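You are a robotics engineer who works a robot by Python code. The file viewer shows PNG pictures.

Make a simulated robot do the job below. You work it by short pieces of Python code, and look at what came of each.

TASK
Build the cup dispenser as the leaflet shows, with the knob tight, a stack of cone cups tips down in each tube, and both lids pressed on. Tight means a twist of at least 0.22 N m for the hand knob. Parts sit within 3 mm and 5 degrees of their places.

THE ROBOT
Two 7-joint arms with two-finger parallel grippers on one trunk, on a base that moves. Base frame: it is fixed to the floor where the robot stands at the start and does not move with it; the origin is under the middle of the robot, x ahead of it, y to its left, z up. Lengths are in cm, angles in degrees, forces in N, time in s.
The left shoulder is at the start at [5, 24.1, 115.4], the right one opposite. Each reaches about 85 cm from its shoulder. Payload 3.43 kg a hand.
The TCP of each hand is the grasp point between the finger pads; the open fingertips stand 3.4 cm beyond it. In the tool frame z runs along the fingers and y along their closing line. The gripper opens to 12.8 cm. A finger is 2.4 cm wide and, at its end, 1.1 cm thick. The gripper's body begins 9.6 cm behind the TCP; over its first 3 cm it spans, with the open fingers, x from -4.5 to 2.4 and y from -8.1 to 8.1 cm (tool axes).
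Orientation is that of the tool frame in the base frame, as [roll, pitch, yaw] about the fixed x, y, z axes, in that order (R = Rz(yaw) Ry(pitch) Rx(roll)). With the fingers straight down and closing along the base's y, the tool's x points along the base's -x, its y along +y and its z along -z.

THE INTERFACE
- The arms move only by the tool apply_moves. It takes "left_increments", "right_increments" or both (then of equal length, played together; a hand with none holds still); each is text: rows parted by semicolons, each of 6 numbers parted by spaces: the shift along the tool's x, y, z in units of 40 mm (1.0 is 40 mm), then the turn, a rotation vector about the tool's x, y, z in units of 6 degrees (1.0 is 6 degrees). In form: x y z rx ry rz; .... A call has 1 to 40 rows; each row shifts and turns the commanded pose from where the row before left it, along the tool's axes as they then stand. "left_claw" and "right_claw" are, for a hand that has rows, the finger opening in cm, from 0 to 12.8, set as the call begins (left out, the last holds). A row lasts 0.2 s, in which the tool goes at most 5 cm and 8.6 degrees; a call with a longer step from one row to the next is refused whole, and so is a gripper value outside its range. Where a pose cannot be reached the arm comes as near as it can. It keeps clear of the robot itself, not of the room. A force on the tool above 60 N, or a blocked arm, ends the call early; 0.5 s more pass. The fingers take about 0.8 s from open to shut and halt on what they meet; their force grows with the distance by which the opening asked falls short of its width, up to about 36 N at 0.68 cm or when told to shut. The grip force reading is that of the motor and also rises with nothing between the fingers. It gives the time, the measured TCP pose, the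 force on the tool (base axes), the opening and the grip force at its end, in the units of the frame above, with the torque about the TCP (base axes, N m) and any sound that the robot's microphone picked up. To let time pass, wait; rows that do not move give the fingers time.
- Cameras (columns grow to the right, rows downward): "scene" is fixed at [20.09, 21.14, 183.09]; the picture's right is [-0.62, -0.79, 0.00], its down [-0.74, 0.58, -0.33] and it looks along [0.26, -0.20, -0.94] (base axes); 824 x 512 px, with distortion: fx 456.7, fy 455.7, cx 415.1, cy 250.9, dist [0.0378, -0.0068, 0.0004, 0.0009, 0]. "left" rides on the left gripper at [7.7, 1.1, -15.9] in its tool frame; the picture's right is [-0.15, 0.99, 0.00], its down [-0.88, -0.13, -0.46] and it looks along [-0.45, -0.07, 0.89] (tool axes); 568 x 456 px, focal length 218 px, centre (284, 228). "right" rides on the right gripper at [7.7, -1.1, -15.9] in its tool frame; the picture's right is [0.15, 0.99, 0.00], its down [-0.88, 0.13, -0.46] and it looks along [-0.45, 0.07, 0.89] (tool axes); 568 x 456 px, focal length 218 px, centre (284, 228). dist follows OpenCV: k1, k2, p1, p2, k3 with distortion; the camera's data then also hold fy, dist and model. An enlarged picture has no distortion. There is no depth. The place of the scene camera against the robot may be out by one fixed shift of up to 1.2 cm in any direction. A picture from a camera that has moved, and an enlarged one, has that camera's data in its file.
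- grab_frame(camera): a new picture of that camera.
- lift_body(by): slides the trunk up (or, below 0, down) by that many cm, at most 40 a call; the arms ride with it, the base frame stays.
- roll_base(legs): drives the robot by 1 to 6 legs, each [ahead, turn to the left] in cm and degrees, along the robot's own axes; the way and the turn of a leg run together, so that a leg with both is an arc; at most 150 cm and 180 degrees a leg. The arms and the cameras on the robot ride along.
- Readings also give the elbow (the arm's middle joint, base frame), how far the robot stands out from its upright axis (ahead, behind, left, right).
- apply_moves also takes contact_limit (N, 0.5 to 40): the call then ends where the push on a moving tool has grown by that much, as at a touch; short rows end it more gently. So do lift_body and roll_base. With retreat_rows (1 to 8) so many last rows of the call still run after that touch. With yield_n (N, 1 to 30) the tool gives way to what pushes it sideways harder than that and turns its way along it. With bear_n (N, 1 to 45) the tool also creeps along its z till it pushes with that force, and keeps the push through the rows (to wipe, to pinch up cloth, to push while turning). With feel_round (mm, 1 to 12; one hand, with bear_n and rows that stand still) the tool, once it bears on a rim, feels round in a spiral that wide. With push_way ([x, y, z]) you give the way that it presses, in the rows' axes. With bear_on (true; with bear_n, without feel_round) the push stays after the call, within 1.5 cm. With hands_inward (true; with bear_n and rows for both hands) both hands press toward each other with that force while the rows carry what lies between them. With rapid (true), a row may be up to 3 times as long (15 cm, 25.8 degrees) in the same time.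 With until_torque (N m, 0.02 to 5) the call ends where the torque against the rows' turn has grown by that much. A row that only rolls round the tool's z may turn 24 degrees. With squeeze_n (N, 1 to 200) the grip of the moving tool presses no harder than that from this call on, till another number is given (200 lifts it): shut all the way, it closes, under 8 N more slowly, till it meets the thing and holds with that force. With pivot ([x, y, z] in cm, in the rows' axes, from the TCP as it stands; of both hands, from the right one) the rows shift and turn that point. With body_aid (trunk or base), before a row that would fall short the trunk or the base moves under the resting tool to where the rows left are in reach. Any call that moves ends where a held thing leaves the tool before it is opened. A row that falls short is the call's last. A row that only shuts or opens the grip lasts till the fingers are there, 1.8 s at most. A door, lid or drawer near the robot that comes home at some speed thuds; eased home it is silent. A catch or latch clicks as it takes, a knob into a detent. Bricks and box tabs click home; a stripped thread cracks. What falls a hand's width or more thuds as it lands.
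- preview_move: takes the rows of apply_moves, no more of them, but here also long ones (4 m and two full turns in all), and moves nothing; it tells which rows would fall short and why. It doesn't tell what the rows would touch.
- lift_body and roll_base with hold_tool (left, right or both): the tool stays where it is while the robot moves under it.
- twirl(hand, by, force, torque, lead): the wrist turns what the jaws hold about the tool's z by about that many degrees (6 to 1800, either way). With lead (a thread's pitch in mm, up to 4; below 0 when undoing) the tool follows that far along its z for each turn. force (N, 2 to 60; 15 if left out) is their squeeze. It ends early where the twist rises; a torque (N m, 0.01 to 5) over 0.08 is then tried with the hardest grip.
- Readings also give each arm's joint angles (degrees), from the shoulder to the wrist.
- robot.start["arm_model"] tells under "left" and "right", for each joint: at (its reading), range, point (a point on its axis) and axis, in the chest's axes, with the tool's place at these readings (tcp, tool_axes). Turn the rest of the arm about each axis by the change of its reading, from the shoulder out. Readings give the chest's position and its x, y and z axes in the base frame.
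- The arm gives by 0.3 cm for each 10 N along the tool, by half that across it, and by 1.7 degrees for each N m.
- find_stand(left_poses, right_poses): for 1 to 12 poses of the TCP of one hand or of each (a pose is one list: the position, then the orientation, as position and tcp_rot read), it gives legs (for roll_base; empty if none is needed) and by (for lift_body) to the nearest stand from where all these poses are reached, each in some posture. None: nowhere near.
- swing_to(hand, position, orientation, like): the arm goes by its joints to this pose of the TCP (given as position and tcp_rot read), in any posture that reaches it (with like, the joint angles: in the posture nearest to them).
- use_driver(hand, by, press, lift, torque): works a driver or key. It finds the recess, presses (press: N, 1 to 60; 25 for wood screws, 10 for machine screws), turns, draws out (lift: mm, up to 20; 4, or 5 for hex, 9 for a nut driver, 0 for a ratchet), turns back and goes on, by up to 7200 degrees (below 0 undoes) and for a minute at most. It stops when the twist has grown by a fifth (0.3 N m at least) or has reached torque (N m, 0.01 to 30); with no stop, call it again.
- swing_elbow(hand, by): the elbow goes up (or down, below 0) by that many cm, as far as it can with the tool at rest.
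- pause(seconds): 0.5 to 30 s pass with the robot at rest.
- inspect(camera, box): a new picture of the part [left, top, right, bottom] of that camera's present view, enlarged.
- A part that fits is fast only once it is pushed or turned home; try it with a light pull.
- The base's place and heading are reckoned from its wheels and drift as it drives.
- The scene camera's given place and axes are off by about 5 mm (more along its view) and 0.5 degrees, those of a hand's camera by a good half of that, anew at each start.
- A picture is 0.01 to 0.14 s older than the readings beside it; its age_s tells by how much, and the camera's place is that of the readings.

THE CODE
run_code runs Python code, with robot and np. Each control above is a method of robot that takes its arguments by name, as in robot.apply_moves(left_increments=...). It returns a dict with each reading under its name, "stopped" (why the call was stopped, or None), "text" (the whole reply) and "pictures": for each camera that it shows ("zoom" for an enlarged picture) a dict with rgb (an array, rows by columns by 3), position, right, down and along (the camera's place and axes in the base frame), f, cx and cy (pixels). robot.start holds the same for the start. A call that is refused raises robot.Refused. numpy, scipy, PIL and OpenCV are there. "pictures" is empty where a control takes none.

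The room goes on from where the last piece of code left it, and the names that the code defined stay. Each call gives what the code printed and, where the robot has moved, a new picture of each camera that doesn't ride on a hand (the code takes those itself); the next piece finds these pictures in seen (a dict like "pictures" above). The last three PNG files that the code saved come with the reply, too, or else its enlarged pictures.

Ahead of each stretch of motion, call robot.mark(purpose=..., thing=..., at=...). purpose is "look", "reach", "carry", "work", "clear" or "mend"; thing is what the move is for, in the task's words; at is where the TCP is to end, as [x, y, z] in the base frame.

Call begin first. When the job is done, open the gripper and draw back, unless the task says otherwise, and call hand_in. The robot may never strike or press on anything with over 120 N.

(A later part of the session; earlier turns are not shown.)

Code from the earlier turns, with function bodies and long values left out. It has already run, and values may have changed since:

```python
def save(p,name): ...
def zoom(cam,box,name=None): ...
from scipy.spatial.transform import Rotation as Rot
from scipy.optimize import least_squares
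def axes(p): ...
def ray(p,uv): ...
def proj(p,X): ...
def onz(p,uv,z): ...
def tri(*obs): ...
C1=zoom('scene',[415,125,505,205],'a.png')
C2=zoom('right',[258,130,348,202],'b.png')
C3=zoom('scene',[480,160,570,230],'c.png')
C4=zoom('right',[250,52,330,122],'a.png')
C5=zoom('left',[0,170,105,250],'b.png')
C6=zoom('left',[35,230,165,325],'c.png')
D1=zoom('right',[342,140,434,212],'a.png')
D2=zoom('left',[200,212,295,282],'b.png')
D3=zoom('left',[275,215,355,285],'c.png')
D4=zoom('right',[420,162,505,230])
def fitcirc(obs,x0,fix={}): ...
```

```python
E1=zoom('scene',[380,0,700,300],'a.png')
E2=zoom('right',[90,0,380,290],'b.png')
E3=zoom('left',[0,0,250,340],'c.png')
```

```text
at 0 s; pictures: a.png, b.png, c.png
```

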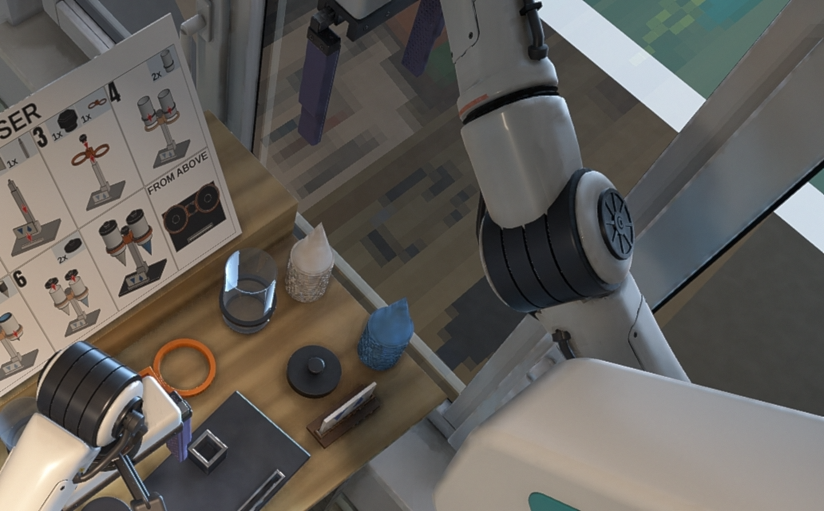

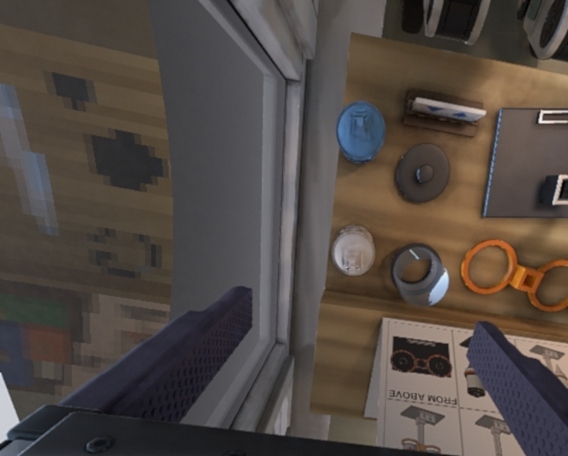

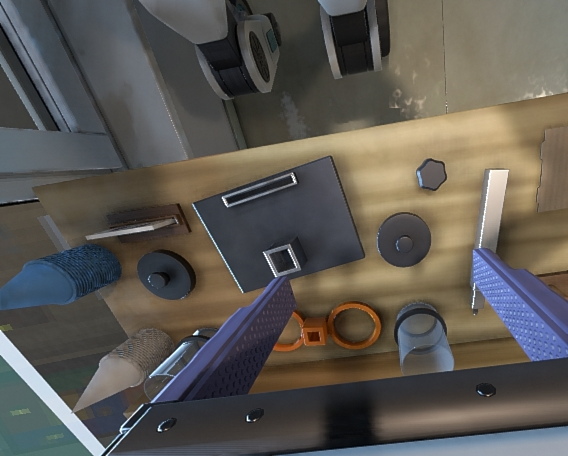

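```python
m=onz(E2,(125,160),82.3); print('mirror lid',m,'glass y',(m[1]-18.6)/2)
print('table NR corner',*tri((E1,(447,398)),(E2,(351,33)),(E3,(33,187))))
print('table FR corner',*tri((E1,(294,222)),(E2,(324,291))))
print('shelf FR corner',*tri((E1,(298,198)),(E2,(321,301))))
print('shelf back corner',*tri((E1,(208,111)),(E2,(310,411))))
print('leaflet bottom R',*tri((E1,(242,234)),(E2,(383,318))))
for uv in [(568,95),(300,145)]: print('near edge',onz(E3,uv,80.7))
for uv in [(568,317),(5,383)]: print('far edge',onz(D2,uv,80.7))
yw=(m[1]-18.6)/2
def ony(p,uv,y):
    o,d=ray(p,uv); return o+d*(y-o[1])/d[1]
for uv in [(265,75),(258,340),(300,82),(290,345),(302,55)]: print('E2',uv,ony(E2,uv,yw),ony(E2,uv,yw+3))
for uv in [(465,388),(298,213),(255,150),(192,25),(530,315)]: print('E1',uv,ony(E1,uv,yw),ony(E1,uv,yw+3))
print(robot.start['pictures'].keys())
for k in robot.start: 
    if k not in('pictures','arm_model','text'): print(k,robot.start[k])
```

```text
mirror lid [ 49.174 -61.55   82.3  ] glass y -40.07522238769184
table NR corner [ 30.422 -31.308  80.01 ] [0.17, 0.32, 0.19]
table FR corner [ 64.16  -31.275  83.307] [0.35, 0.35]
shelf FR corner [ 64.077 -31.16   89.259] [0.45, 0.45]
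shelf back corner [ 85.47  -31.458  87.457] [0.09, 0.09]
leaflet bottom R [ 65.202 -21.481  88.514] [0.01, 0.01]
near edge [30.784 38.193 80.7  ]
near edge [31.142  5.801 80.7  ]
far edge [64.146 13.702 80.7  ]
far edge [64.016 -9.089 80.7  ]
E2 (265, 75) [ 37.885 -40.075  89.477] [ 40.129 -37.075 101.434]
E2 (258, 340) [ 70.539 -40.075  91.179] [ 64.892 -37.075 102.725]
E2 (300, 82) [ 33.558 -40.075  66.021] [ 36.847 -37.075  83.646]
E2 (290, 345) [ 85.884 -40.075  60.241] [ 76.529 -37.075  79.262]
E2 (302, 55) [ 29.842 -40.075  65.471] [ 34.029 -37.075  83.229]
E1 (465, 388) [ 31.076 -40.075  69.116] [ 30.538 -37.075  74.701]
E1 (298, 213) [ 71.549 -40.075  69.649] [ 69.028 -37.075  75.209]
E1 (255, 150) [ 83.497 -40.075  74.061] [ 80.39  -37.075  79.404]
E1 (192, 25) [100.539 -40.075  87.176] [ 96.596 -37.075  91.877]
E1 (530, 315) [ 30.728 -40.075  94.255] [ 30.207 -37.075  98.608]
dict_keys(['scene', 'right', 'left'])
stopped None
time_s 0.0
left_position [41.59, 14.55, 106.37]
left_tcp_rot [-179.9, 0.0, -180.0]
left_wrist_force [-0.3, -0.3, -0.7]
left_ft_torque [-0.02, -0.02, 0.02]
left_finger_gap 12.79
left_gripper_force 0.1
left_joint angles [98.6, 35.8, -73.6, 104.5, -77.3, 108.7, -108.3]
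left_elbow [31.07, 40.68, 119.75]
right_position [54.81, -26.63, 123.11]
right_tcp_rot [179.9, 0.0, 180.0]
right_wrist_force [-0.2, 0.1, 0.5]
right_ft_torque [0.02, -0.02, -0.02]
right_finger_gap 12.8
right_gripper_force 0.1
right_joint angles [129.9, -14.9, 114.8, 38.4, -124.2, -112.2, -21.8]
right_elbow [28.78, -17.96, 134.17]
trunk travel left (down, up) [-32.5, 7.6]
robot x, y, heading [-0.08, 0.22, -0.0]
stands out [59.4, 28.0, 47.3, 34.7]
chest position [0.1, -0.03, 115.46]
chest axes [[1.0, 0.0, 0.0], [0.0, 1.0, 0.0], [0.0, 0.0, 1.0]]
at 0 s; pictures: none, as the robot has not moved
```

```python
AM=robot.start['arm_model']
state={k:v for k,v in robot.start.items() if k!='pictures'}
def upd(r):
    for k,v in r.items():
        if k!='pictures': state[k]=v
    return r
def Rrpy(rpy): return Rot.from_euler('xyz',rpy,degrees=True).as_matrix()
def rpy(R): return Rot.from_matrix(R).as_euler('xyz',degrees=True)
def pose(h): return np.array(state[h+'_position'],float),Rrpy(state[h+'_tcp_rot'])
def fk(h,q,chest=None):
    m=AM[h]; chest=np.array(state['chest position'] if chest is None else chest,float)
    R=np.eye(3);t=np.zeros(3);pts=[];axs=[]
    for i in range(7):
        a=np.array(m['axis'][i]);a=a/np.linalg.norm(a);p=np.array(m['point'][i])
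        pts.append(R@p+t+chest);axs.append(R@a)
        Ri=Rot.from_rotvec(a*np.radians(q[i]-m['at'][i])).as_matrix()
        t=R@(p-Ri@p)+t;R=R@Ri
    return R@np.array(m['tcp'])+t+chest,R@np.array(m['tool_axes']).T,np.array(pts),np.array(axs)
for h in('left','right'):
    p,R,pts,_=fk(h,state[h+'_joint angles']);print(p,rpy(R),pts[3],pts[5])
def jac(h,q,chest=None):
    p,R,pts,axs=fk(h,q,chest)
    J=np.vstack([np.cross(axs,p-pts).T,axs.T*20]);return p,R,pts,J
def ik(h,P,R,q0,chest=None,it=80):
    q=np.array(q0,float);rg=np.array(AM[h]['range'])
    for _ in range(it):
        p,Rc,pts,J=jac(h,q,chest)
        e=np.r_[P-p,Rot.from_matrix(R@Rc.T).as_rotvec()*20]
        if np.linalg.norm(e)<0.01:break
        dq=J.T@np.linalg.solve(J@J.T+1.0*np.eye(6),e)
        dq=np.degrees(dq);dq*=min(1,15/np.abs(dq).max())
        q=np.clip(q+dq,rg[:,0],rg[:,1])
    return q,float(np.linalg.norm(e)),pts
def toolR(z,x=None,y=None):
    z=np.array(z,float);z/=np.linalg.norm(z)
    if x is not None:
        x=np.array(x,float);x=x-z*(x@z);x/=np.linalg.norm(x);y=np.cross(z,x)
    else:
        y=np.array(y,float);y=y-z*(y@z);y/=np.linalg.norm(y);x=np.cross(y,z)
    return np.array([x,y,z]).T
def Rz(a): return Rot.from_euler('z',a,degrees=True).as_matrix()
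def Rax(ax,a):
    ax=np.array(ax,float);return Rot.from_rotvec(ax/np.linalg.norm(ax)*np.radians(a)).as_matrix()
RD=toolR([0,0,-1],x=[-1,0,0])
F1=zoom('scene',[175,290,285,370],'a.png')
F2=zoom('left',[385,170,568,300],'b.png')
F3=zoom('right',[490,150,568,230],'c.png')
r=robot.preview_move(right_increments='1 1 5 0 0 0');print(r)
```

```text
[ 41.671  14.403 106.403] [-179.971    0.023  179.882] [ 30.99   40.662 119.95 ] [ 41.661  14.413 130.003]
[ 55.004 -26.546 123.137] [-179.954    0.052 -179.978] [ 28.98  -17.923 134.336] [ 54.982 -26.531 146.737]
{'stopped': None, 'text': "right hand would fall short: row 1 (row 1: the arm would meet the robot's body; short by 13.5 cm and 0.0 degrees; another posture of the arm reaches the last pose; with body_aid the robot looks for a place from which the rows are in reach)", 'right hand would fall short': "row 1 (row 1: the arm would meet the robot's body; short by 13.5 cm and 0.0 degrees; another posture of the arm reaches the last pose; with body_aid the robot looks for a place from which the rows are in reach)", 'pictures': {}}
at 0 s; pictures: scene, a.png, b.png, c.png
```

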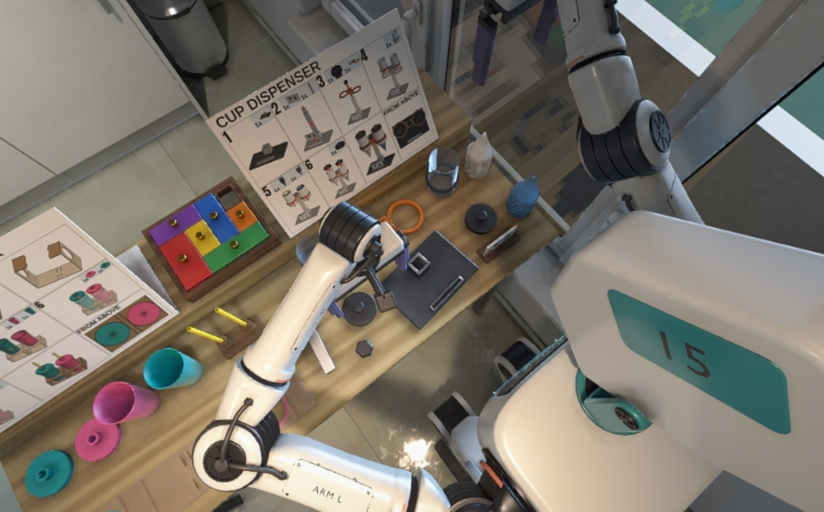

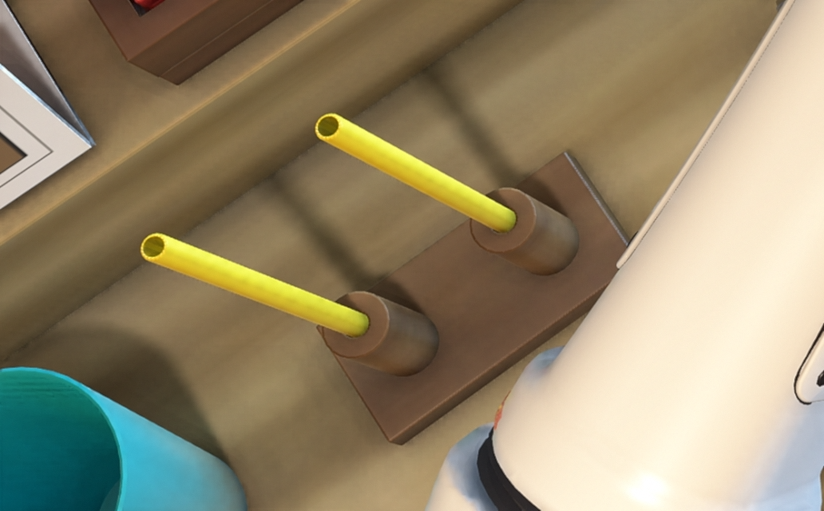

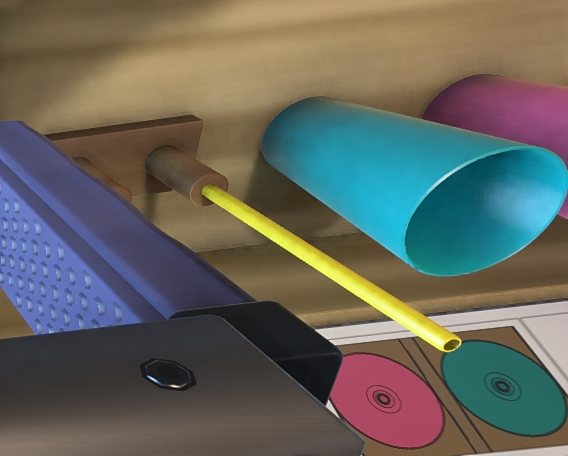

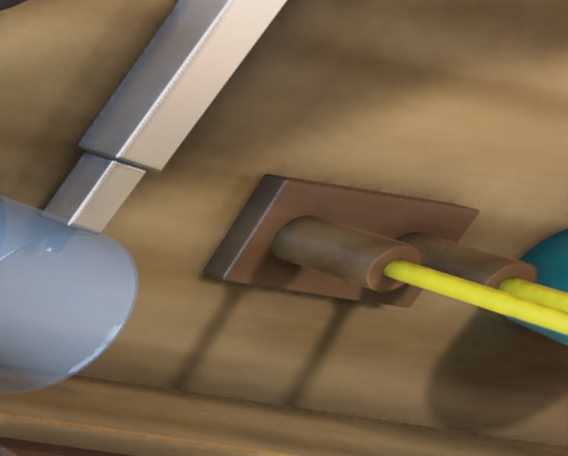

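```python
print('straw2 top',*tri((F1,(153,247)),(F2,(451,344))))
print('straw2 bottom',*tri((F1,(357,323)),(F2,(208,191)),(F3,(509,289))))
print('straw1 bottom',*tri((F1,(505,218)),(F3,(393,270))))
print('straw1 top',onz(F1,(328,126),99.5))
print('tubeL top',fitcirc([(D3,[(184,380),(215,310),(310,271),(400,295),(438,365)]),(D4,[(268,320),(290,260),(350,213),(420,194),(470,210),(484,255),(450,325),(390,370),(320,381),(280,362)])],[55,17,92,3.5]))
print('tubeL collar top',fitcirc([(D3,[(146,225),(175,160),(275,109),(370,145),(403,210)]),(D4,[(107,255),(135,185),(200,130),(270,111),(315,135)])],[55,17,85,4]))
print('tubeL bottom',fitcirc([(D3,[(165,130),(200,88),(260,67),(320,80),(352,113)]),(D4,[(64,215),(85,160),(130,120),(190,103),(85,255)])],[55,17,81,3.4]))
rng=np.random.default_rng(0)
def postures(h,P,R,n=150,chest=None):
    rg=np.array(AM[h]['range']);out=[]
    for _ in range(n):
        q,e,pts=ik(h,np.array(P,float),R,rng.uniform(rg[:,0],rg[:,1]),chest,it=60)
        if e<0.05: out.append((q,pts[3],pts[5],np.min(np.minimum(q-rg[:,0],rg[:,1]-q))))
    return out
def showp(out,k=8):
    sel=[]
    for o in sorted(out,key=lambda o:-o[3]):
        if all(np.abs(o[0]-s[0]).max()>25 for s in sel): sel.append(o)
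    for o in sel[:k]: print(np.round(o[0]),'elbow',np.round(o[1]),'wrist',np.round(o[2]),'margin',round(o[3]))
print('right sign');showp(postures('right',[37.3,-17.6,88],Rz(90)@RD))
print('left sign');showp(postures('left',[37.3,-17.6,88],Rz(-90)@RD))
print('right tube');showp(postures('right',[58.1,-17.2,91],RD))
```

```text
straw2 top [56.472 44.554 99.832] [0.09, 0.09]
straw2 bottom [55.922 44.097 86.294] [0.24, 0.39, 0.23]
straw1 bottom [55.909 38.557 86.471] [0.13, 0.13]
straw1 top [56.687 38.885 99.5  ]
tubeL top (array([58.481, 18.068, 92.724,  3.427]), 0.082)
tubeL collar top (array([58.427, 17.985, 85.248,  4.017]), 0.09)
tubeL bottom (array([58.441, 18.037, 81.361,  3.51 ]), 0.071)
right sign
[  99.   46. -108.  122.   89.  -77.  -15.] elbow [ 28. -45. 118.] wrist [ 37. -18. 112.] margin 22
[  63.   45.  -67.  122.   76. -102.  -19.] elbow [ 26. -45. 106.] wrist [ 37. -18. 112.] margin 13
[ 122.   36. -135.  122.  101.  -57.  -17.] elbow [ 28. -41. 128.] wrist [ 37. -18. 112.] margin 12
[  67.   46.  -71.  122. -103.   99.  162.] elbow [ 26. -45. 107.] wrist [ 37. -18. 112.] margin 10
[ 90.  48. -98. 122. -94.  83. 164.] elbow [ 27. -46. 115.] wrist [ 37. -18. 112.] margin 8
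[ 126.   32. -141.  122.  -75.   51.  161.] elbow [ 28. -39. 130.] wrist [ 37. -18. 112.] margin 6
[-61. 142.  48. 122. -81.  59. 163.] elbow [ 28. -42. 127.] wrist [ 37. -18. 112.] margin 5
[-61. 143.  48. 122.  99. -59. -17.] elbow [ 28. -42. 127.] wrist [ 37. -18. 112.] margin 4
left sign
[ 86. -19. -93.  68.  87. -87.  -3.] elbow [ 34.  12. 113.] wrist [ 37. -18. 112.] margin 4
[  68.  -21.  -73.   68.   61. -104.   -8.] elbow [ 32.  11. 106.] wrist [ 37. -18. 112.] margin 2
[  65.  -22.  -69.   68. -124.  107.  170.] elbow [ 31.  11. 104.] wrist [ 37. -18. 112.] margin 1
right tube
[  98.   24. -106.   66.  102.  -81.   40.] elbow [ 34. -35. 119.] wrist [ 58. -17. 115.] margin 34
[  99.   23. -109.   66.  -76.   80. -140.] elbow [ 34. -35. 119.] wrist [ 58. -17. 115.] margin 32
[ 82.  24. -77.  66.  80. -96.  40.] elbow [ 34. -35. 112.] wrist [ 58. -17. 115.] margin 19
[  81.   24.  -75.   66. -102.   97. -140.] elbow [ 34. -35. 111.] wrist [ 58. -17. 115.] margin 18
[ 110.   17. -132.   66.  125.  -68.   34.] elbow [ 34. -32. 125.] wrist [ 58. -17. 115.] margin 15
[  70.   19.  -52.   66.   58. -108.   35.] elbow [ 34. -32. 106.] wrist [ 58. -17. 115.] margin 7
[  68.   17.  -48.   66. -125.  110. -146.] elbow [ 33. -32. 106.] wrist [ 58. -17. 115.] margin 5
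at 0 s; pictures: none, as the robot has not moved
```

```python
G1=zoom('scene',[480,190,640,380],'a.png')
G2=zoom('right',[170,0,320,110],'b.png')
G3=zoom('left',[0,0,300,200],'c.png')
```

```text
at 0 s; pictures: a.png, b.png, c.png
```

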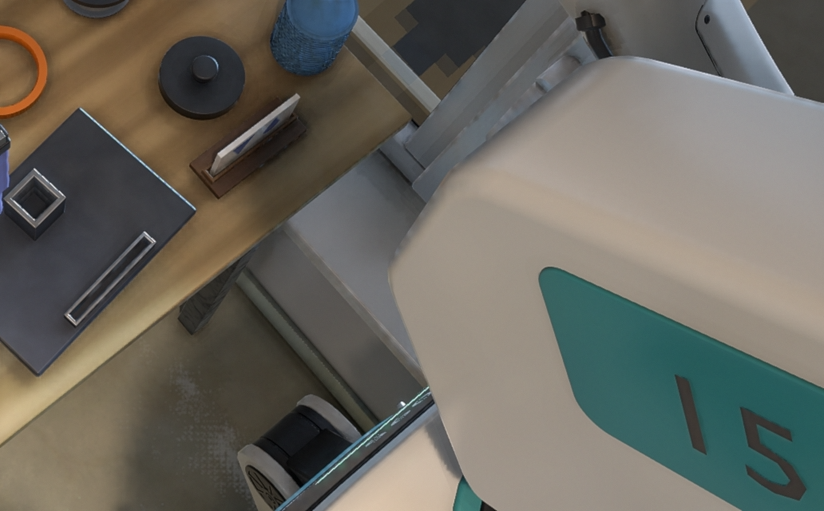

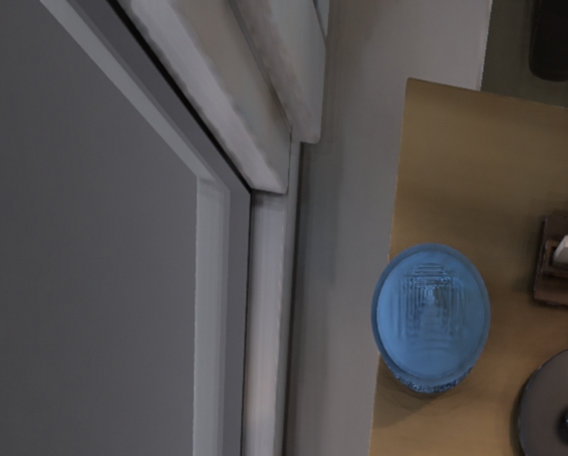

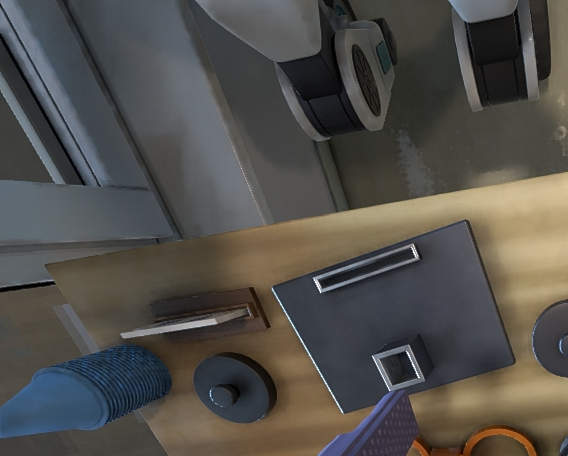

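```python
print('mullion foot',*tri((G1,(414,188)),(G2,(303,142))))
print('sash corner',*tri((G1,(409,150)),(G2,(286,193))))
print('glass corner',*tri((G1,(420,124)),(G2,(250,190))))
print('outer corner',*tri((G1,(441,100)),(G2,(198,178))))
def xline(*obs):
    # lines parallel to x: intersect in the y-z plane
    A=[];b=[]
    for p,uv in obs:
        o,d=ray(p,uv);n=np.array([d[2],-d[1]]);n/=np.linalg.norm(n);A.append(n);b.append(n@o[1:])
    s=np.linalg.lstsq(np.array(A),np.array(b),rcond=None)[0];return s,np.array(A)@s-b
print('sill edge',xline((G1,(340,278)),(G2,(488,40)),(G3,(230,130))))
def zline(*obs):
    A=[];b=[]
    for p,uv in obs:
        o,d=ray(p,uv);n=np.array([d[1],-d[0]]);n/=np.linalg.norm(n);A.append(n);b.append(n@o[:2])
    s=np.linalg.lstsq(np.array(A),np.array(b),rcond=None)[0];return s,np.array(A)@s-b
print('glass edge of stile',zline((G1,(500,35)),(G2,(180,95)),(G3,(20,288))))
print('mullion edge',zline((G1,(470,140)),(G2,(265,70)),(G3,(60,240))))
print('table leg foot',onz(G1,(192,335),0),'skirting',onz(G1,(300,350),0),onz(G3,(345,190),0))
print('wheel',*tri((G1,(240,455)),(G3,(385,128))))
print(onz(G3,(350,130),12),onz(G3,(505,105),12),onz(G1,(275,425),12))
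H1=zoom('scene',[400,300,640,512],'a.png')
H2=zoom('scene',[540,0,824,300],'b.png')
```

```text
mullion foot [ 26.924 -41.272  49.654] [0.46, 0.46]
sash corner [ 30.713 -42.308  52.484] [0.01, 0.01]
glass corner [ 31.719 -44.497  55.021] [0.37, 0.37]
outer corner [ 32.024 -48.098  56.13 ] [0.72, 0.72]
sill edge (array([-27.376,  48.329]), array([-0.148,  0.052,  0.101]))
glass edge of stile (array([ 31.765, -44.563]), array([-0.122, -0.038,  0.148]))
mullion edge (array([ 26.986, -41.958]), array([-0.365, -0.103,  0.425]))
table leg foot [ 33.712 -21.458   0.   ] skirting [ 22.001 -32.703   0.   ] [ 19.725 -32.185   0.   ]
wheel [16.791 -7.47  38.927] [0.2, 0.2]
[ 10.414 -22.351  12.   ] [11.105 11.984 12.   ] [ 16.32 -19.48  12.  ]
at 0 s; pictures: a.png, b.png
```

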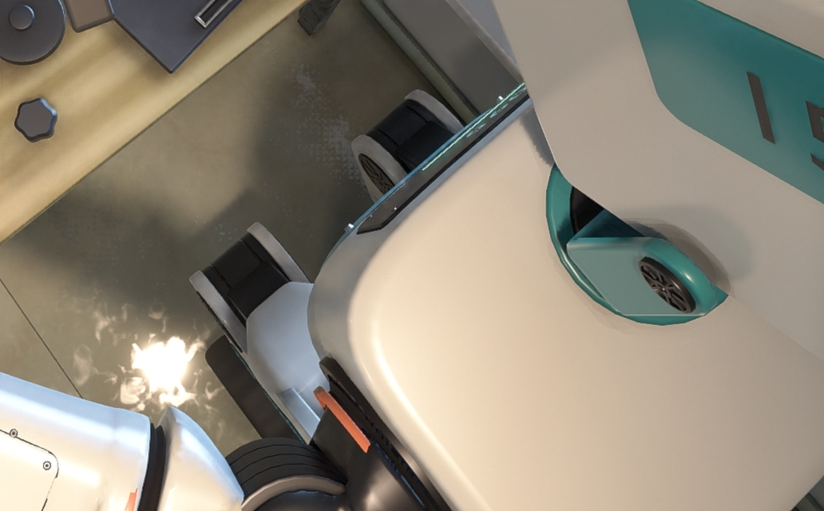

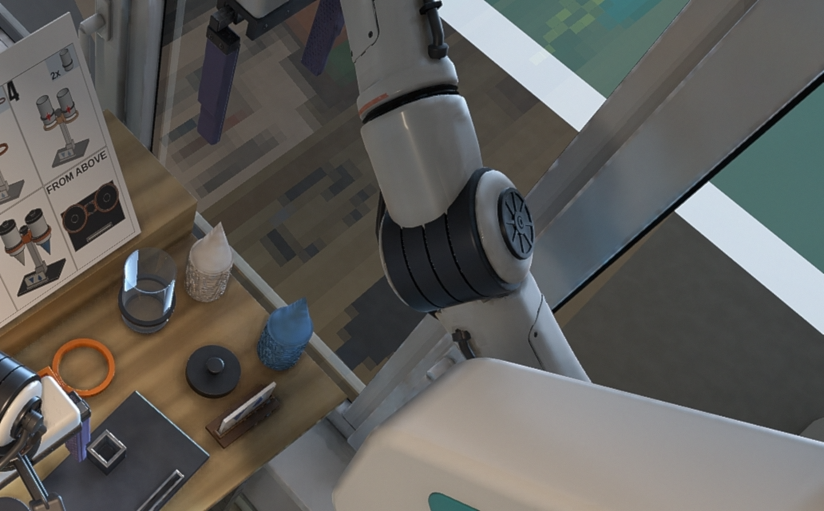

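```python
from scipy.spatial.transform import Slerp
cmd={'left':(np.array([41.6,14.48,106.40]),RD.copy()),'right':(np.array([54.9,-26.55,123.11]),RD.copy())}
def fk(h,q,chest=None):
    m=AM[h]
    if chest is None: chest=(np.array(state['chest position'],float),np.array(state['chest axes'],float).T)
    t,R=np.array(chest[0],float),np.array(chest[1],float);pts=[];axs=[]
    for i in range(7):
        a=np.array(m['axis'][i]);a=a/np.linalg.norm(a);p=np.array(m['point'][i])
        pts.append(R@p+t);axs.append(R@a)
        th=np.radians(q[i]-m['at'][i]);K=np.array([[0,-a[2],a[1]],[a[2],0,-a[0]],[-a[1],a[0],0]])
        Ri=np.eye(3)+np.sin(th)*K+(1-np.cos(th))*K@K
        t=R@(p-Ri@p)+t;R=R@Ri
    return R@np.array(m['tcp'])+t,R@np.array(m['tool_axes']).T,np.array(pts),np.array(axs)
def ang(Ra,Rb): return np.degrees(np.linalg.norm(Rot.from_matrix(Ra.T@Rb).as_rotvec()))
def path(start,wps,T=2.0,v=4.2,w=7.8):
    """wps: (pos,R[,v]) ; returns list of poses, one per row; corners rounded over T rows"""
    N=10;P=[np.array(start[0],float)];Q=[Rot.from_matrix(start[1]).as_quat()];p0,R0=np.array(start[0],float),start[1]
    for wp in wps:
        p1=np.array(wp[0],float);R1=R0 if wp[1] is None else wp[1];vv=wp[2] if len(wp)>2 else v
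        n=max(1,int(np.ceil(N*max(np.linalg.norm(p1-p0)/vv,ang(R0,R1)/w))))
        rv=Rot.from_matrix(R0.T@R1).as_rotvec()
        for k in range(1,n+1):
            P.append(p0+(p1-p0)*k/n);q=(Rot.from_matrix(R0)*Rot.from_rotvec(rv*k/n)).as_quat()
            Q.append(q if q@Q[-1]>0 else -q)
        p0,R0=p1,R1
    W=max(1,int(T*N));X=np.hstack([P,Q]);X=np.vstack([[X[0]]*(W-1),X,[X[-1]]*(W-1)])
    C=np.vstack([np.zeros(7),np.cumsum(X,0)]);X=(C[W:]-C[:-W])/W
    n=int(np.ceil((len(X)-1)/N));out=[]
    for k in range(1,n+1):
        s=(len(X)-1)*k/n;i=min(int(s),len(X)-2);x=X[i]+(X[i+1]-X[i])*(s-i)
        out.append((x[:3],Rot.from_quat(x[3:]).as_matrix()))
    return out
def rows(start,ps):
    p,R=start;o=[]
    for p1,R1 in ps:
        d=R.T@(p1-p)/4;r=np.degrees(Rot.from_matrix(R.T@R1).as_rotvec())/6
        o.append(' '.join('%.5f'%x for x in np.r_[d,r]));p,R=p1,R1
    return '; '.join(o)
def simq(h,ps,q0=None,chest=None,every=4,show=True):
    q=np.array(state[h+'_joint angles'] if q0 is None else q0,float);Qs=[]
    for i,(p,R) in enumerate(ps):
        q,e,pts=ik(h,p,R,q,chest);Qs.append(q)
        if show and(i%every==0 or i==len(ps)-1): print(i,np.round(p,1),np.round(q),'elb',np.round(pts[3]),'wr',np.round(pts[5]),'ERR %.1f'%e if e>0.1 else '')
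    return Qs
def prev(h,ps,start=None):
    st=cmd[h]
    if start is not None: ps=[start]+list(ps)
    if len(ps)>40:
        k=int(np.ceil(len(ps)/40));ps=ps[::-1][::k][::-1]
    try: return robot.preview_move(**{h+'_increments':rows(st,ps)})['text']
    except robot.Refused as e: return 'refused '+str(e)
def report(r,h='left'):
    p,R=pose(h)
    print('t',r.get('time_s'),'stopped:',r['stopped'],'| pos',p,'dev',p-cmd[h][0],'%.2f deg'%ang(R,cmd[h][1]),'F',r.get(h+'_wrist_force'),'T',r.get(h+'_ft_torque'),'gap',r.get(h+'_finger_gap'),'grip',r.get(h+'_gripper_force'))
    print('  q',r.get(h+'_joint angles'),'elbow',r.get(h+'_elbow'),'chest',r.get('chest position'))
    known=('text','stopped','pictures','time_s','trunk travel left (down, up)','robot x, y, heading','stands out','chest position','chest axes')
    for k,v in r.items():
        if k not in known and not any(k==hh+'_'+s for hh in('left','right') for s in('position','tcp_rot','wrist_force','ft_torque','finger_gap','gripper_force','joint angles','elbow')): print('  ',k,':',v)
def play(h,ps,claw=None,**kw):
    assert len(ps)<=40,len(ps)
    a={h+'_increments':rows(cmd[h],ps)}
    if claw is not None:a[h+'_claw']=claw
    r=upd(robot.apply_moves(**a,**kw));cmd[h]=(ps[-1][0].copy(),ps[-1][1].copy());report(r,h)
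    if r['stopped'] or any(k in kw for k in('bear_n','yield_n')): cmd[h]=pose(h)
    return r
def go(h,wps,claw=None,T=2.0,v=4.2,w=7.8,**kw): return play(h,path(cmd[h],wps,T,v,w),claw,**kw)
def grip(h,claw,**kw): return play(h,[cmd[h]],claw,**kw)
YB=8.0
ex=Rz(YB)@[1,0,0];ey=Rz(YB)@[0,1,0];ez=np.array([0,0,1.])
for t in(20,30,40):
    Rs=Rax([1,0,0],-t)@Rz(90)@RD
    print(t,Rs[:,2],Rs[:,0])
    Ps=np.array([37.25,-17.6,84.0])-Rs[:,2]*3.0
    ps=path(cmd['left'],[(Ps+[0,2,8],Rs),(Ps,Rs)])
    Q=simq('left',ps,every=8);print(prev('left',ps))
```

```text
20 [ 0.    -0.342 -0.94 ] [-0.    -0.94   0.342]
0 [ 41.5  13.8 106.1] [  98.   35.  -74.  104.  -77.  108. -106.] elb [ 31.  40. 120.] wr [ 42.  14. 130.] 
8 [38.7 -4.9 98.7] [ 92.  15. -81.  99. -82.  86. -35.] elb [ 36.  30. 117.] wr [ 40.   1. 122.] 
15 [ 37.2 -16.6  86.8] [ 81.  -1. -93.  89. -99.  68.   1.] elb [ 36.  21. 111.] wr [ 37.  -9. 109.] 
every row is in reach
30 [ 0.    -0.5   -0.866] [-0.    -0.866  0.5  ]
0 [ 41.5  13.8 106.1] [  98.   35.  -74.  104.  -77.  108. -106.] elb [ 31.  40. 120.] wr [ 42.  14. 130.] 
8 [38.7 -4.5 98.5] [ 89.  20. -79. 102. -81.  81. -39.] elb [ 35.  33. 115.] wr [ 41.   4. 121.] 
15 [ 37.2 -16.1  86.6] [  76.    7.  -91.   96. -104.   59.   -0.] elb [ 35.  26. 108.] wr [ 37.  -4. 107.] 
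every row is in reach
40 [ 0.    -0.643 -0.766] [-0.    -0.766  0.643]
0 [ 41.5  13.9 106.2] [  98.   35.  -74.  104.  -77.  108. -106.] elb [ 31.  40. 120.] wr [ 42.  14. 130.] 
8 [38.9 -3.  98.9] [ 86.  25. -77. 103. -78.  79. -48.] elb [ 34.  35. 114.] wr [ 42.   7. 120.] 
16 [ 37.2 -15.7  86.3] [  70.   13.  -89.  101. -107.   50.   -4.] elb [ 34.  29. 105.] wr [ 37.  -1. 104.] 
every row is in reach
at 0 s; pictures: scene
```

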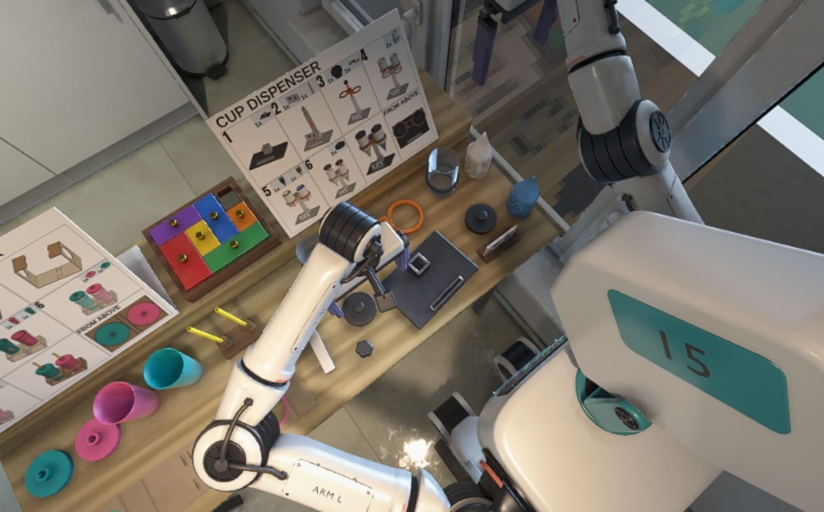

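```python
def chestat(th,dx=0,dy=0,z=115.46): return (np.array([dx,dy,z]),Rz(th))
def tobot(ps,ch):
    return [(ch[1].T@(p-ch[0])+np.array([0,0,115.46]),ch[1].T@R) for p,R in ps]
def chain(wps,th=0,z=115.46,dx=0,q0=None,v=8,w=15,dopre=True):
    ch=chestat(th,dx,0,z);st=cmd['left'];q=np.array(state['left_joint angles']);allp=[]
    for name,p,R in wps:
        pb=tobot([(np.array(p,float),R)],ch)
        ps=path(st,pb,T=0.1,v=v,w=w);Q=simq('left',ps,q,chestat(0),show=False);q=Q[-1];st=ps[-1];allp+=pb
        pp,RR,pts,_=fk('left',q,ch)
        txt=robot.preview_move(left_increments=rows(cmd['left'],allp))['text'] if dopre else ''
        print(name,np.round(q),'elb',np.round(pts[3]),'wr',np.round(pts[5]),'err %.1f'%np.linalg.norm(pp-p),'|',txt[:170])
u=Rz(-8.2)@[1,0,0]
Rp=toolR(-np.sin(np.radians(15))*u-np.cos(np.radians(15))*ez,x=-u)
Rq=toolR(-np.cos(np.radians(15))*ey-np.sin(np.radians(15))*ez,x=-ez)
Rq2=toolR(np.cos(np.radians(15))*ex-np.sin(np.radians(15))*ez,x=-ez)
print('post');chain([('pick',[47.3,28.4,84.6],Rp),('up',[45,25,98],Rp),('place side',[43.5,3.8,98],Rq),('down',[43.5,3.8,92],Rq)])
chain([('pick',[47.3,28.4,84.6],Rp),('up',[45,25,98],Rp),('place front',[41.3,0.8,98],Rq2),('down',[41.3,0.8,92],Rq2)])
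def lean(psi,t):
    d=Rz(psi)@[1,0,0];return toolR(np.sin(np.radians(t))*d-np.cos(np.radians(t))*ez,x=-d)
def leanc(psi,t):
    d=Rz(psi)@[1,0,0];return toolR(np.sin(np.radians(t))*d-np.cos(np.radians(t))*ez,x=d+ez)
print('tubeR');chain([('pick',[57.5,-16.8,92],lean(-35,25)),('place',[44.2,-4.6,107],lean(-35,25))])
print('lidR');chain([('pick',[44.8,-18,85],lean(-45,20)),('place',[44.2,-4.6,112],lean(-45,20))])
```

```text
post
Traceback (most recent call last):
  File "code21", line 17, in <module>
    print('post');chain([('pick',[47.3,28.4,84.6],Rp),('up',[45,25,98],Rp),('place side',[43.5,3.8,98],Rq),('down',[43.5,3.8,92],Rq)])
                  ~~~~~^^^^^^^^^^^^^^^^^^^^^^^^^^^^^^^^^^^^^^^^^^^^^^^^^^^^^^^^^^^^^^^^^^^^^^^^^^^^^^^^^^^^^^^^^^^^^^^^^^^^^^^^^^^^^^^
  File "code21", line 9, in chain
    ps=path(st,pb,T=0.1,v=v,w=w);Q=simq('left',ps,q,chestat(0),show=False);q=Q[-1];st=ps[-1];allp+=pb
  File "code20", line 27, in path
    W=max(1,int(T*N));X=np.hstack([P,Q]);X=np.vstack([[X[0]]*(W-1),X,[X[-1]]*(W-1)])
                                           ~~~~~~~~~^^^^^^^^^^^^^^^^^^^^^^^^^^^^^^^^
ValueError: all the input array dimensions except for the concatenation axis must match exactly, but along dimension 1, the array at index 0 has size 0 and the array at index 1 has size 7
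at 0 s; pictures: none, as the robot has not moved
```

```python
def chain(wps,th=0,z=115.46,dx=0,q0=None,v=8,w=15,dopre=True):
    ch=chestat(th,dx,0,z);st=cmd['left'];q=np.array(state['left_joint angles']);allp=[]
    for name,p,R in wps:
        pb=tobot([(np.array(p,float),R)],ch)
        ps=path(st,pb,T=0.2,v=v,w=w);Q=simq('left',ps,q,chestat(0),show=False);q=Q[-1];st=ps[-1];allp+=pb
        pp,RR,pts,_=fk('left',q,ch)
        txt=robot.preview_move(left_increments=rows(cmd['left'],allp))['text'] if dopre else ''
        print(name,np.round(q),'elb',np.round(pts[3]),'wr',np.round(pts[5]),'err %.1f'%np.linalg.norm(pp-p),'|',txt[:200])
print('post');chain([('pick',[47.3,28.4,84.6],Rp),('up',[45,25,98],Rp),('place side',[43.5,3.8,98],Rq),('down',[43.5,3.8,92],Rq)])
chain([('pick',[47.3,28.4,84.6],Rp),('up',[45,25,98],Rp),('place front',[41.3,0.8,98],Rq2),('down',[41.3,0.8,92],Rq2)])
def lean(psi,t):
    d=Rz(psi)@[1,0,0];return toolR(np.sin(np.radians(t))*d-np.cos(np.radians(t))*ez,x=-d)
def leanc(psi,t):
    d=Rz(psi)@[1,0,0];return toolR(np.sin(np.radians(t))*d-np.cos(np.radians(t))*ez,x=d+ez)
print('tubeR');chain([('pick',[57.5,-16.8,92],lean(-35,25)),('place',[44.2,-4.6,107],lean(-35,25))])
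print('lidR');chain([('pick',[44.8,-18,85],lean(-45,20)),('place',[44.2,-4.6,112],lean(-45,20))])
```

```text
post
pick [  77.   43.  -85.   81.  -91.   98. -151.] elb [ 28.  44. 110.] wr [ 53.  28. 107.] err 0.0 | every row is in reach
up [  89.   43.  -79.   89.  -81.  112. -140.] elb [ 29.  44. 115.] wr [ 51.  24. 121.] err 0.0 | every row is in reach
place side [  19.   23.  -13.  113.  -90.   73. -172.] elb [16. 36. 89.] wr [ 40.  26. 104.] err 0.0 | left hand would fall short: row 3 (row 3: joint 7 at its end (1 is at the shoulder); short by 8.9 cm and 47.0 degrees; another posture of the arm reaches the last pose; with body_aid the robot looks f
down [  13.   22.  -14.  107.  -90.   71. -172.] elb [14. 35. 88.] wr [40. 26. 98.] err 0.0 | left hand would fall short: row 3, 4 (row 3: joint 7 at its end (1 is at the shoulder); short by 8.9 cm and 47.0 degrees; another posture of the arm reaches the last pose; with body_aid the robot look
pick [  77.   43.  -85.   81.  -91.   98. -151.] elb [ 28.  44. 110.] wr [ 53.  28. 107.] err 0.0 | every row is in reach
up [  89.   43.  -79.   89.  -81.  112. -140.] elb [ 29.  44. 115.] wr [ 51.  24. 121.] err 0.0 | every row is in reach
place front [ 108.  -14. -123.  125. -135.  115.  -30.] elb [ 34.  15. 124.] wr [ 19.  -2. 104.] err 0.0 | every row is in reach
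down [ 100.  -19. -132.  119. -140.  114.  -25.] elb [ 34.  13. 119.] wr [19. -2. 98.] err 0.0 | every row is in reach
tubeR
pick [  85.  -13.  -86.   52. -110.   69. -148.] elb [ 35.  15. 113.] wr [ 49. -11. 113.] err 0.0 | every row is in reach
place [  98.   15.  -75.  104.  -98.   90. -126.] elb [ 35.  30. 120.] wr [ 36.   1. 128.] err 0.0 | every row is in reach
lidR
pick [  79.   -9.  -93.   76. -114.   71. -137.] elb [ 35.  17. 110.] wr [ 39. -12. 107.] err 0.0 | every row is in reach
place [ 103.   12.  -70.   93.  -88.   96. -142.] elb [ 35.  29. 123.] wr [ 38.   1. 134.] err 0.0 | every row is in reach
at 0 s; pictures: scene
```

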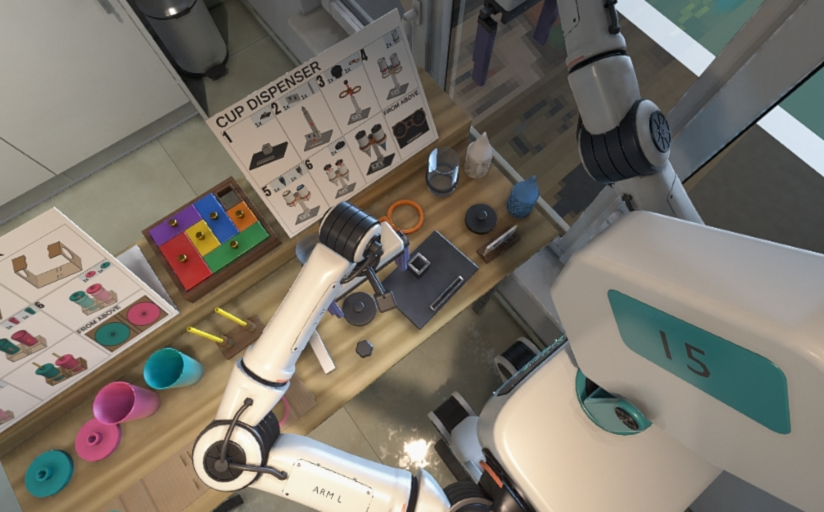

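```python
Rs=Rax([1,0,0],-20)@Rz(90)@RD
a=18
Rp=toolR(-np.sin(np.radians(a))*u-np.cos(np.radians(a))*ez,x=u)
Rq=toolR(-np.cos(np.radians(a))*ey-np.sin(np.radians(a))*ez,x=ez)
chain([('sign',[37.2,-16.6,86.8],Rs),('slot',[35,1,88],Rz(8)@Rs),('pre',[47.3,28.4,94],Rp),('pick',[47.3,28.4,84.6],Rp),('up',[45,25,98],Rp),('place side',[43.5,3.8,98],Rq),('down',[43.5,3.8,92],Rq),('brk',[57.1,1.5,85],Rz(83)@RD),('brk pl',[43.9,1.2,106],Rz(98)@RD),('knob',[36.7,21.7,85],Rz(98)@RD),('knob pl',[43.9,1.2,106],Rz(98)@RD)])
def flipR(psi,b):
    d=Rz(psi)@[1,0,0];return toolR(np.cos(np.radians(b))*d+np.sin(np.radians(b))*ez,x=-ez)
def midR(psi,s):
    d=Rz(psi)@[1,0,0];return toolR(d,x=s*np.cross(ez,d))
for th,z in((0,115.46),(-20,115.46),(-25,110)):
    print('theta',th,z)
    chain([('a',[40,0,110],leanc(-80,20)),('blue',[40.3,-27,83.8],leanc(-45,63)),('up',[40,-18,108],leanc(-40,70))],th=th,z=z)
    chain([('a',[40,0,110],leanc(-80,20)),('white',[54.8,-26.3,83.8],leanc(-28,63)),('up',[52,-22,108],leanc(-30,70))],th=th,z=z)
```

```text
sign [  79.   -1.  -90.   89. -101.   70.    0.] elb [ 35.  21. 109.] wr [ 37.  -9. 109.] err 0.0 | every row is in reach
slot [  79.   32.  -90.  122. -103.   70.    8.] elb [ 32.  39. 110.] wr [ 34.   9. 110.] err 0.0 | every row is in reach
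pre [ 92.  42. -91.  79. -80. 106.  30.] elb [ 29.  44. 116.] wr [ 55.  27. 116.] err 0.0 | every row is in reach
pick [ 83.  41. -95.  77. -85.  96.  27.] elb [ 29.  43. 112.] wr [ 55.  27. 107.] err 0.0 | every row is in reach
up [ 95.  42. -89.  86. -75. 109.  38.] elb [ 29.  43. 118.] wr [ 52.  24. 120.] err 0.0 | every row is in reach
place side [ 53.  56. -65. 113. -57.  35. -58.] elb [ 21.  49. 105.] wr [ 40.  26. 105.] err 0.0 | every row is in reach
down [ 45.  53. -65. 108. -55.  34. -69.] elb [ 20.  48. 102.] wr [40. 26. 99.] err 0.0 | every row is in reach
brk [ 86.   0. -98.  49. -88.  81. -49.] elb [ 36.  22. 113.] wr [ 57.   1. 109.] err 0.0 | every row is in reach
brk pl [107.  13. -87.  86. -74.  98.  -7.] elb [ 34.  29. 125.] wr [ 44.   1. 130.] err 0.0 | every row is in reach
knob [  88.   55. -102.  123.  -98.   79.  -13.] elb [ 24.  48. 114.] wr [ 37.  22. 109.] err 0.0 | every row is in reach
knob pl [107.  13. -86.  86. -74.  99.  -7.] elb [ 34.  29. 125.] wr [ 44.   1. 130.] err 0.0 | every row is in reach
theta 0 115.46
a [105.  26. -77. 104. -72.  86.   2.] elb [ 33.  36. 123.] wr [ 39.   8. 132.] err 0.0 | every row is in reach
blue [  91.  -23. -132.   89. -164.   57.  125.] elb [ 33.  11. 115.] wr [ 27. -11.  95.] err 4.5 | left hand would fall short: row 2 (row 2: joint 5 at its end (1 is at the shoulder); short by 4.8 cm and 7.0 degrees; another posture of the arm reaches the last pose; with body_aid the robot looks fo
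up [ 128.   -5. -112.  122. -150.   63.  123.] elb [ 30.  20. 134.] wr [ 23.  -4. 116.] err 0.0 | left hand would fall short: row 2, 3 (row 2: joint 5 at its end (1 is at the shoulder); short by 4.8 cm and 7.0 degrees; another posture of the arm reaches the last pose; with body_aid the robot looks
a [105.  26. -77. 104. -72.  86.   2.] elb [ 33.  36. 123.] wr [ 39.   8. 132.] err 0.0 | every row is in reach
white [  76.  -23. -120.   58. -164.   50.  103.] elb [ 32.  10. 108.] wr [ 37. -16.  94.] err 0.9 | left hand would fall short: row 2 (row 2: the arm would meet the robot's body; short by 2.3 cm and 4.0 degrees; the last pose is in reach with the trunk moved by -10.0 cm; with body_aid the robot look
up [ 105.   -7. -102.   93. -150.   64.   97.] elb [ 35.  18. 123.] wr [ 33. -11. 116.] err 0.0 | left hand would fall short: row 2, 3 (row 2: the arm would meet the robot's body; short by 2.3 cm and 4.0 degrees; another posture of the arm reaches the last pose; with body_aid the robot looks for a
theta -20 115.46
a [107.  52. -74. 122. -70.  89.  14.] elb [ 39.  36. 122.] wr [ 39.   8. 132.] err 0.0 | every row is in reach
blue [ 100.  -17. -141.  103. -164.   69.  142.] elb [ 37.   1. 119.] wr [ 25. -12.  95.] err 0.0 | every row is in reach
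up [ 137.    5. -121.  136. -144.   73.  135.] elb [ 34.  14. 137.] wr [ 23.  -4. 116.] err 0.0 | every row is in reach
a [107.  52. -74. 122. -70.  89.  14.] elb [ 39.  36. 122.] wr [ 39.   8. 132.] err 0.0 | every row is in reach
white [  84.   -2. -124.   82. -164.   65.  117.] elb [ 41.   8. 111.] wr [ 36. -16.  95.] err 0.0 | every row is in reach
up [ 112.   13. -110.  112. -148.   76.  108.] elb [ 42.  16. 126.] wr [ 33. -11. 116.] err 0.0 | every row is in reach
theta -25 110
a [115.  55. -72. 118. -63.  96.  16.] elb [ 41.  35. 119.] wr [ 39.   8. 132.] err 0.0 | every row is in reach
blue [  98.   -1. -127.  113. -164.   77.  126.] elb [ 42.   5. 113.] wr [ 25. -12.  95.] err 0.0 | every row is in reach
up [ 129.   21. -105.  138. -135.   83.  114.] elb [ 40.  18. 128.] wr [ 23.  -4. 116.] err 0.0 | every row is in reach
a [115.  55. -72. 118. -63.  96.  16.] elb [ 41.  35. 119.] wr [ 39.   8. 132.] err 0.0 | every row is in reach
white [  85.   10. -113.   93. -164.   73.  108.] elb [ 44.  10. 106.] wr [ 36. -16.  95.] err 0.0 | every row is in reach
up [ 109.   22.  -97.  115. -145.   84.   96.] elb [ 44.  17. 119.] wr [ 33. -11. 116.] err 0.0 | every row is in reach
at 0 s; pictures: scene
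```

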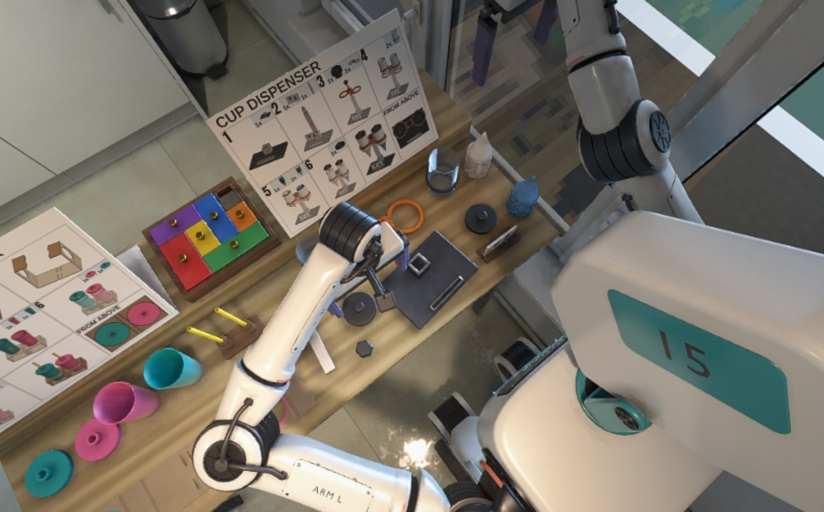

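```python
Ps=np.array([37.25,-17.6,84.0])-Rs[:,2]*3.4
pre=Ps+[0,0.8,5.0]
robot.mark(purpose='reach',thing='sign',at=list(map(float,Ps)))
ps=path(cmd['left'],[(pre+[0,3,4],Rs),(pre,Rs)])
simq('left',ps,every=40)
r=play('left',ps,claw=3.0)
I0=robot.grab_frame(camera='left')['pictures']['left'];save(I0,'a.png')
print({k:v for k,v in I0.items() if k!='rgb'})
```

```text
0 [ 41.5  13.9 106.2] [  98.   35.  -74.  104.  -77.  108. -106.] elb [ 31.  40. 120.] wr [ 42.  14. 130.] 
14 [ 37.2 -15.6  92.2] [ 86.   1. -88.  92. -94.  72.   2.] elb [ 36.  22. 114.] wr [ 37.  -8. 114.] 
t 3.5 stopped: None | pos [ 37.26 -15.64  92.  ] dev [ 0.01  -0.003 -0.195] 0.20 deg F [-0.1, -0.1, -0.5] T [0.01, -0.03, -0.01] gap 2.99 grip 0.0
  q [93.1, 0.4, -95.4, 92.0, -87.4, 64.6, 1.3] elbow [35.88, 22.24, 116.96] chest [-0.1, 0.07, 115.34]
   left joints allow a turn about the tool's z of : [170.0, -170.0]
{'position': array([ 36.16, -17.4 , 109.56]), 'right': array([-0.989,  0.138, -0.048]), 'down': array([0.131, 0.983, 0.127]), 'along': array([ 0.065,  0.12 , -0.991]), 'f': 217.5, 'cx': 284.0, 'cy': 228.0, 'age_s': 0.055}
at 3 s; pictures: scene, a.png
```

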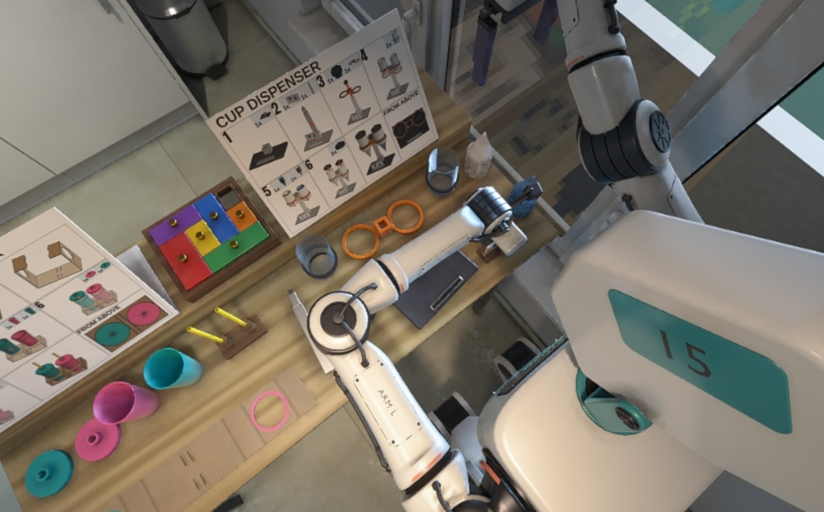

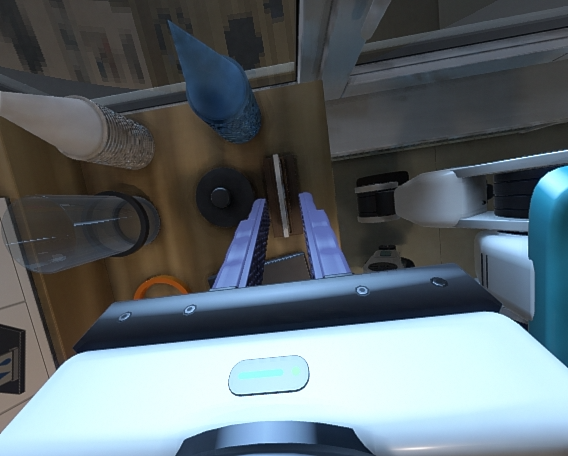

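```python
I1=zoom('left',[225,145,340,245],'a.png')
S1=zoom('scene',[265,280,355,380],'b.png')
S2=zoom('scene',[332,192,432,264],'c.png')
```

```text
at 3 s; pictures: a.png, b.png, c.png
```

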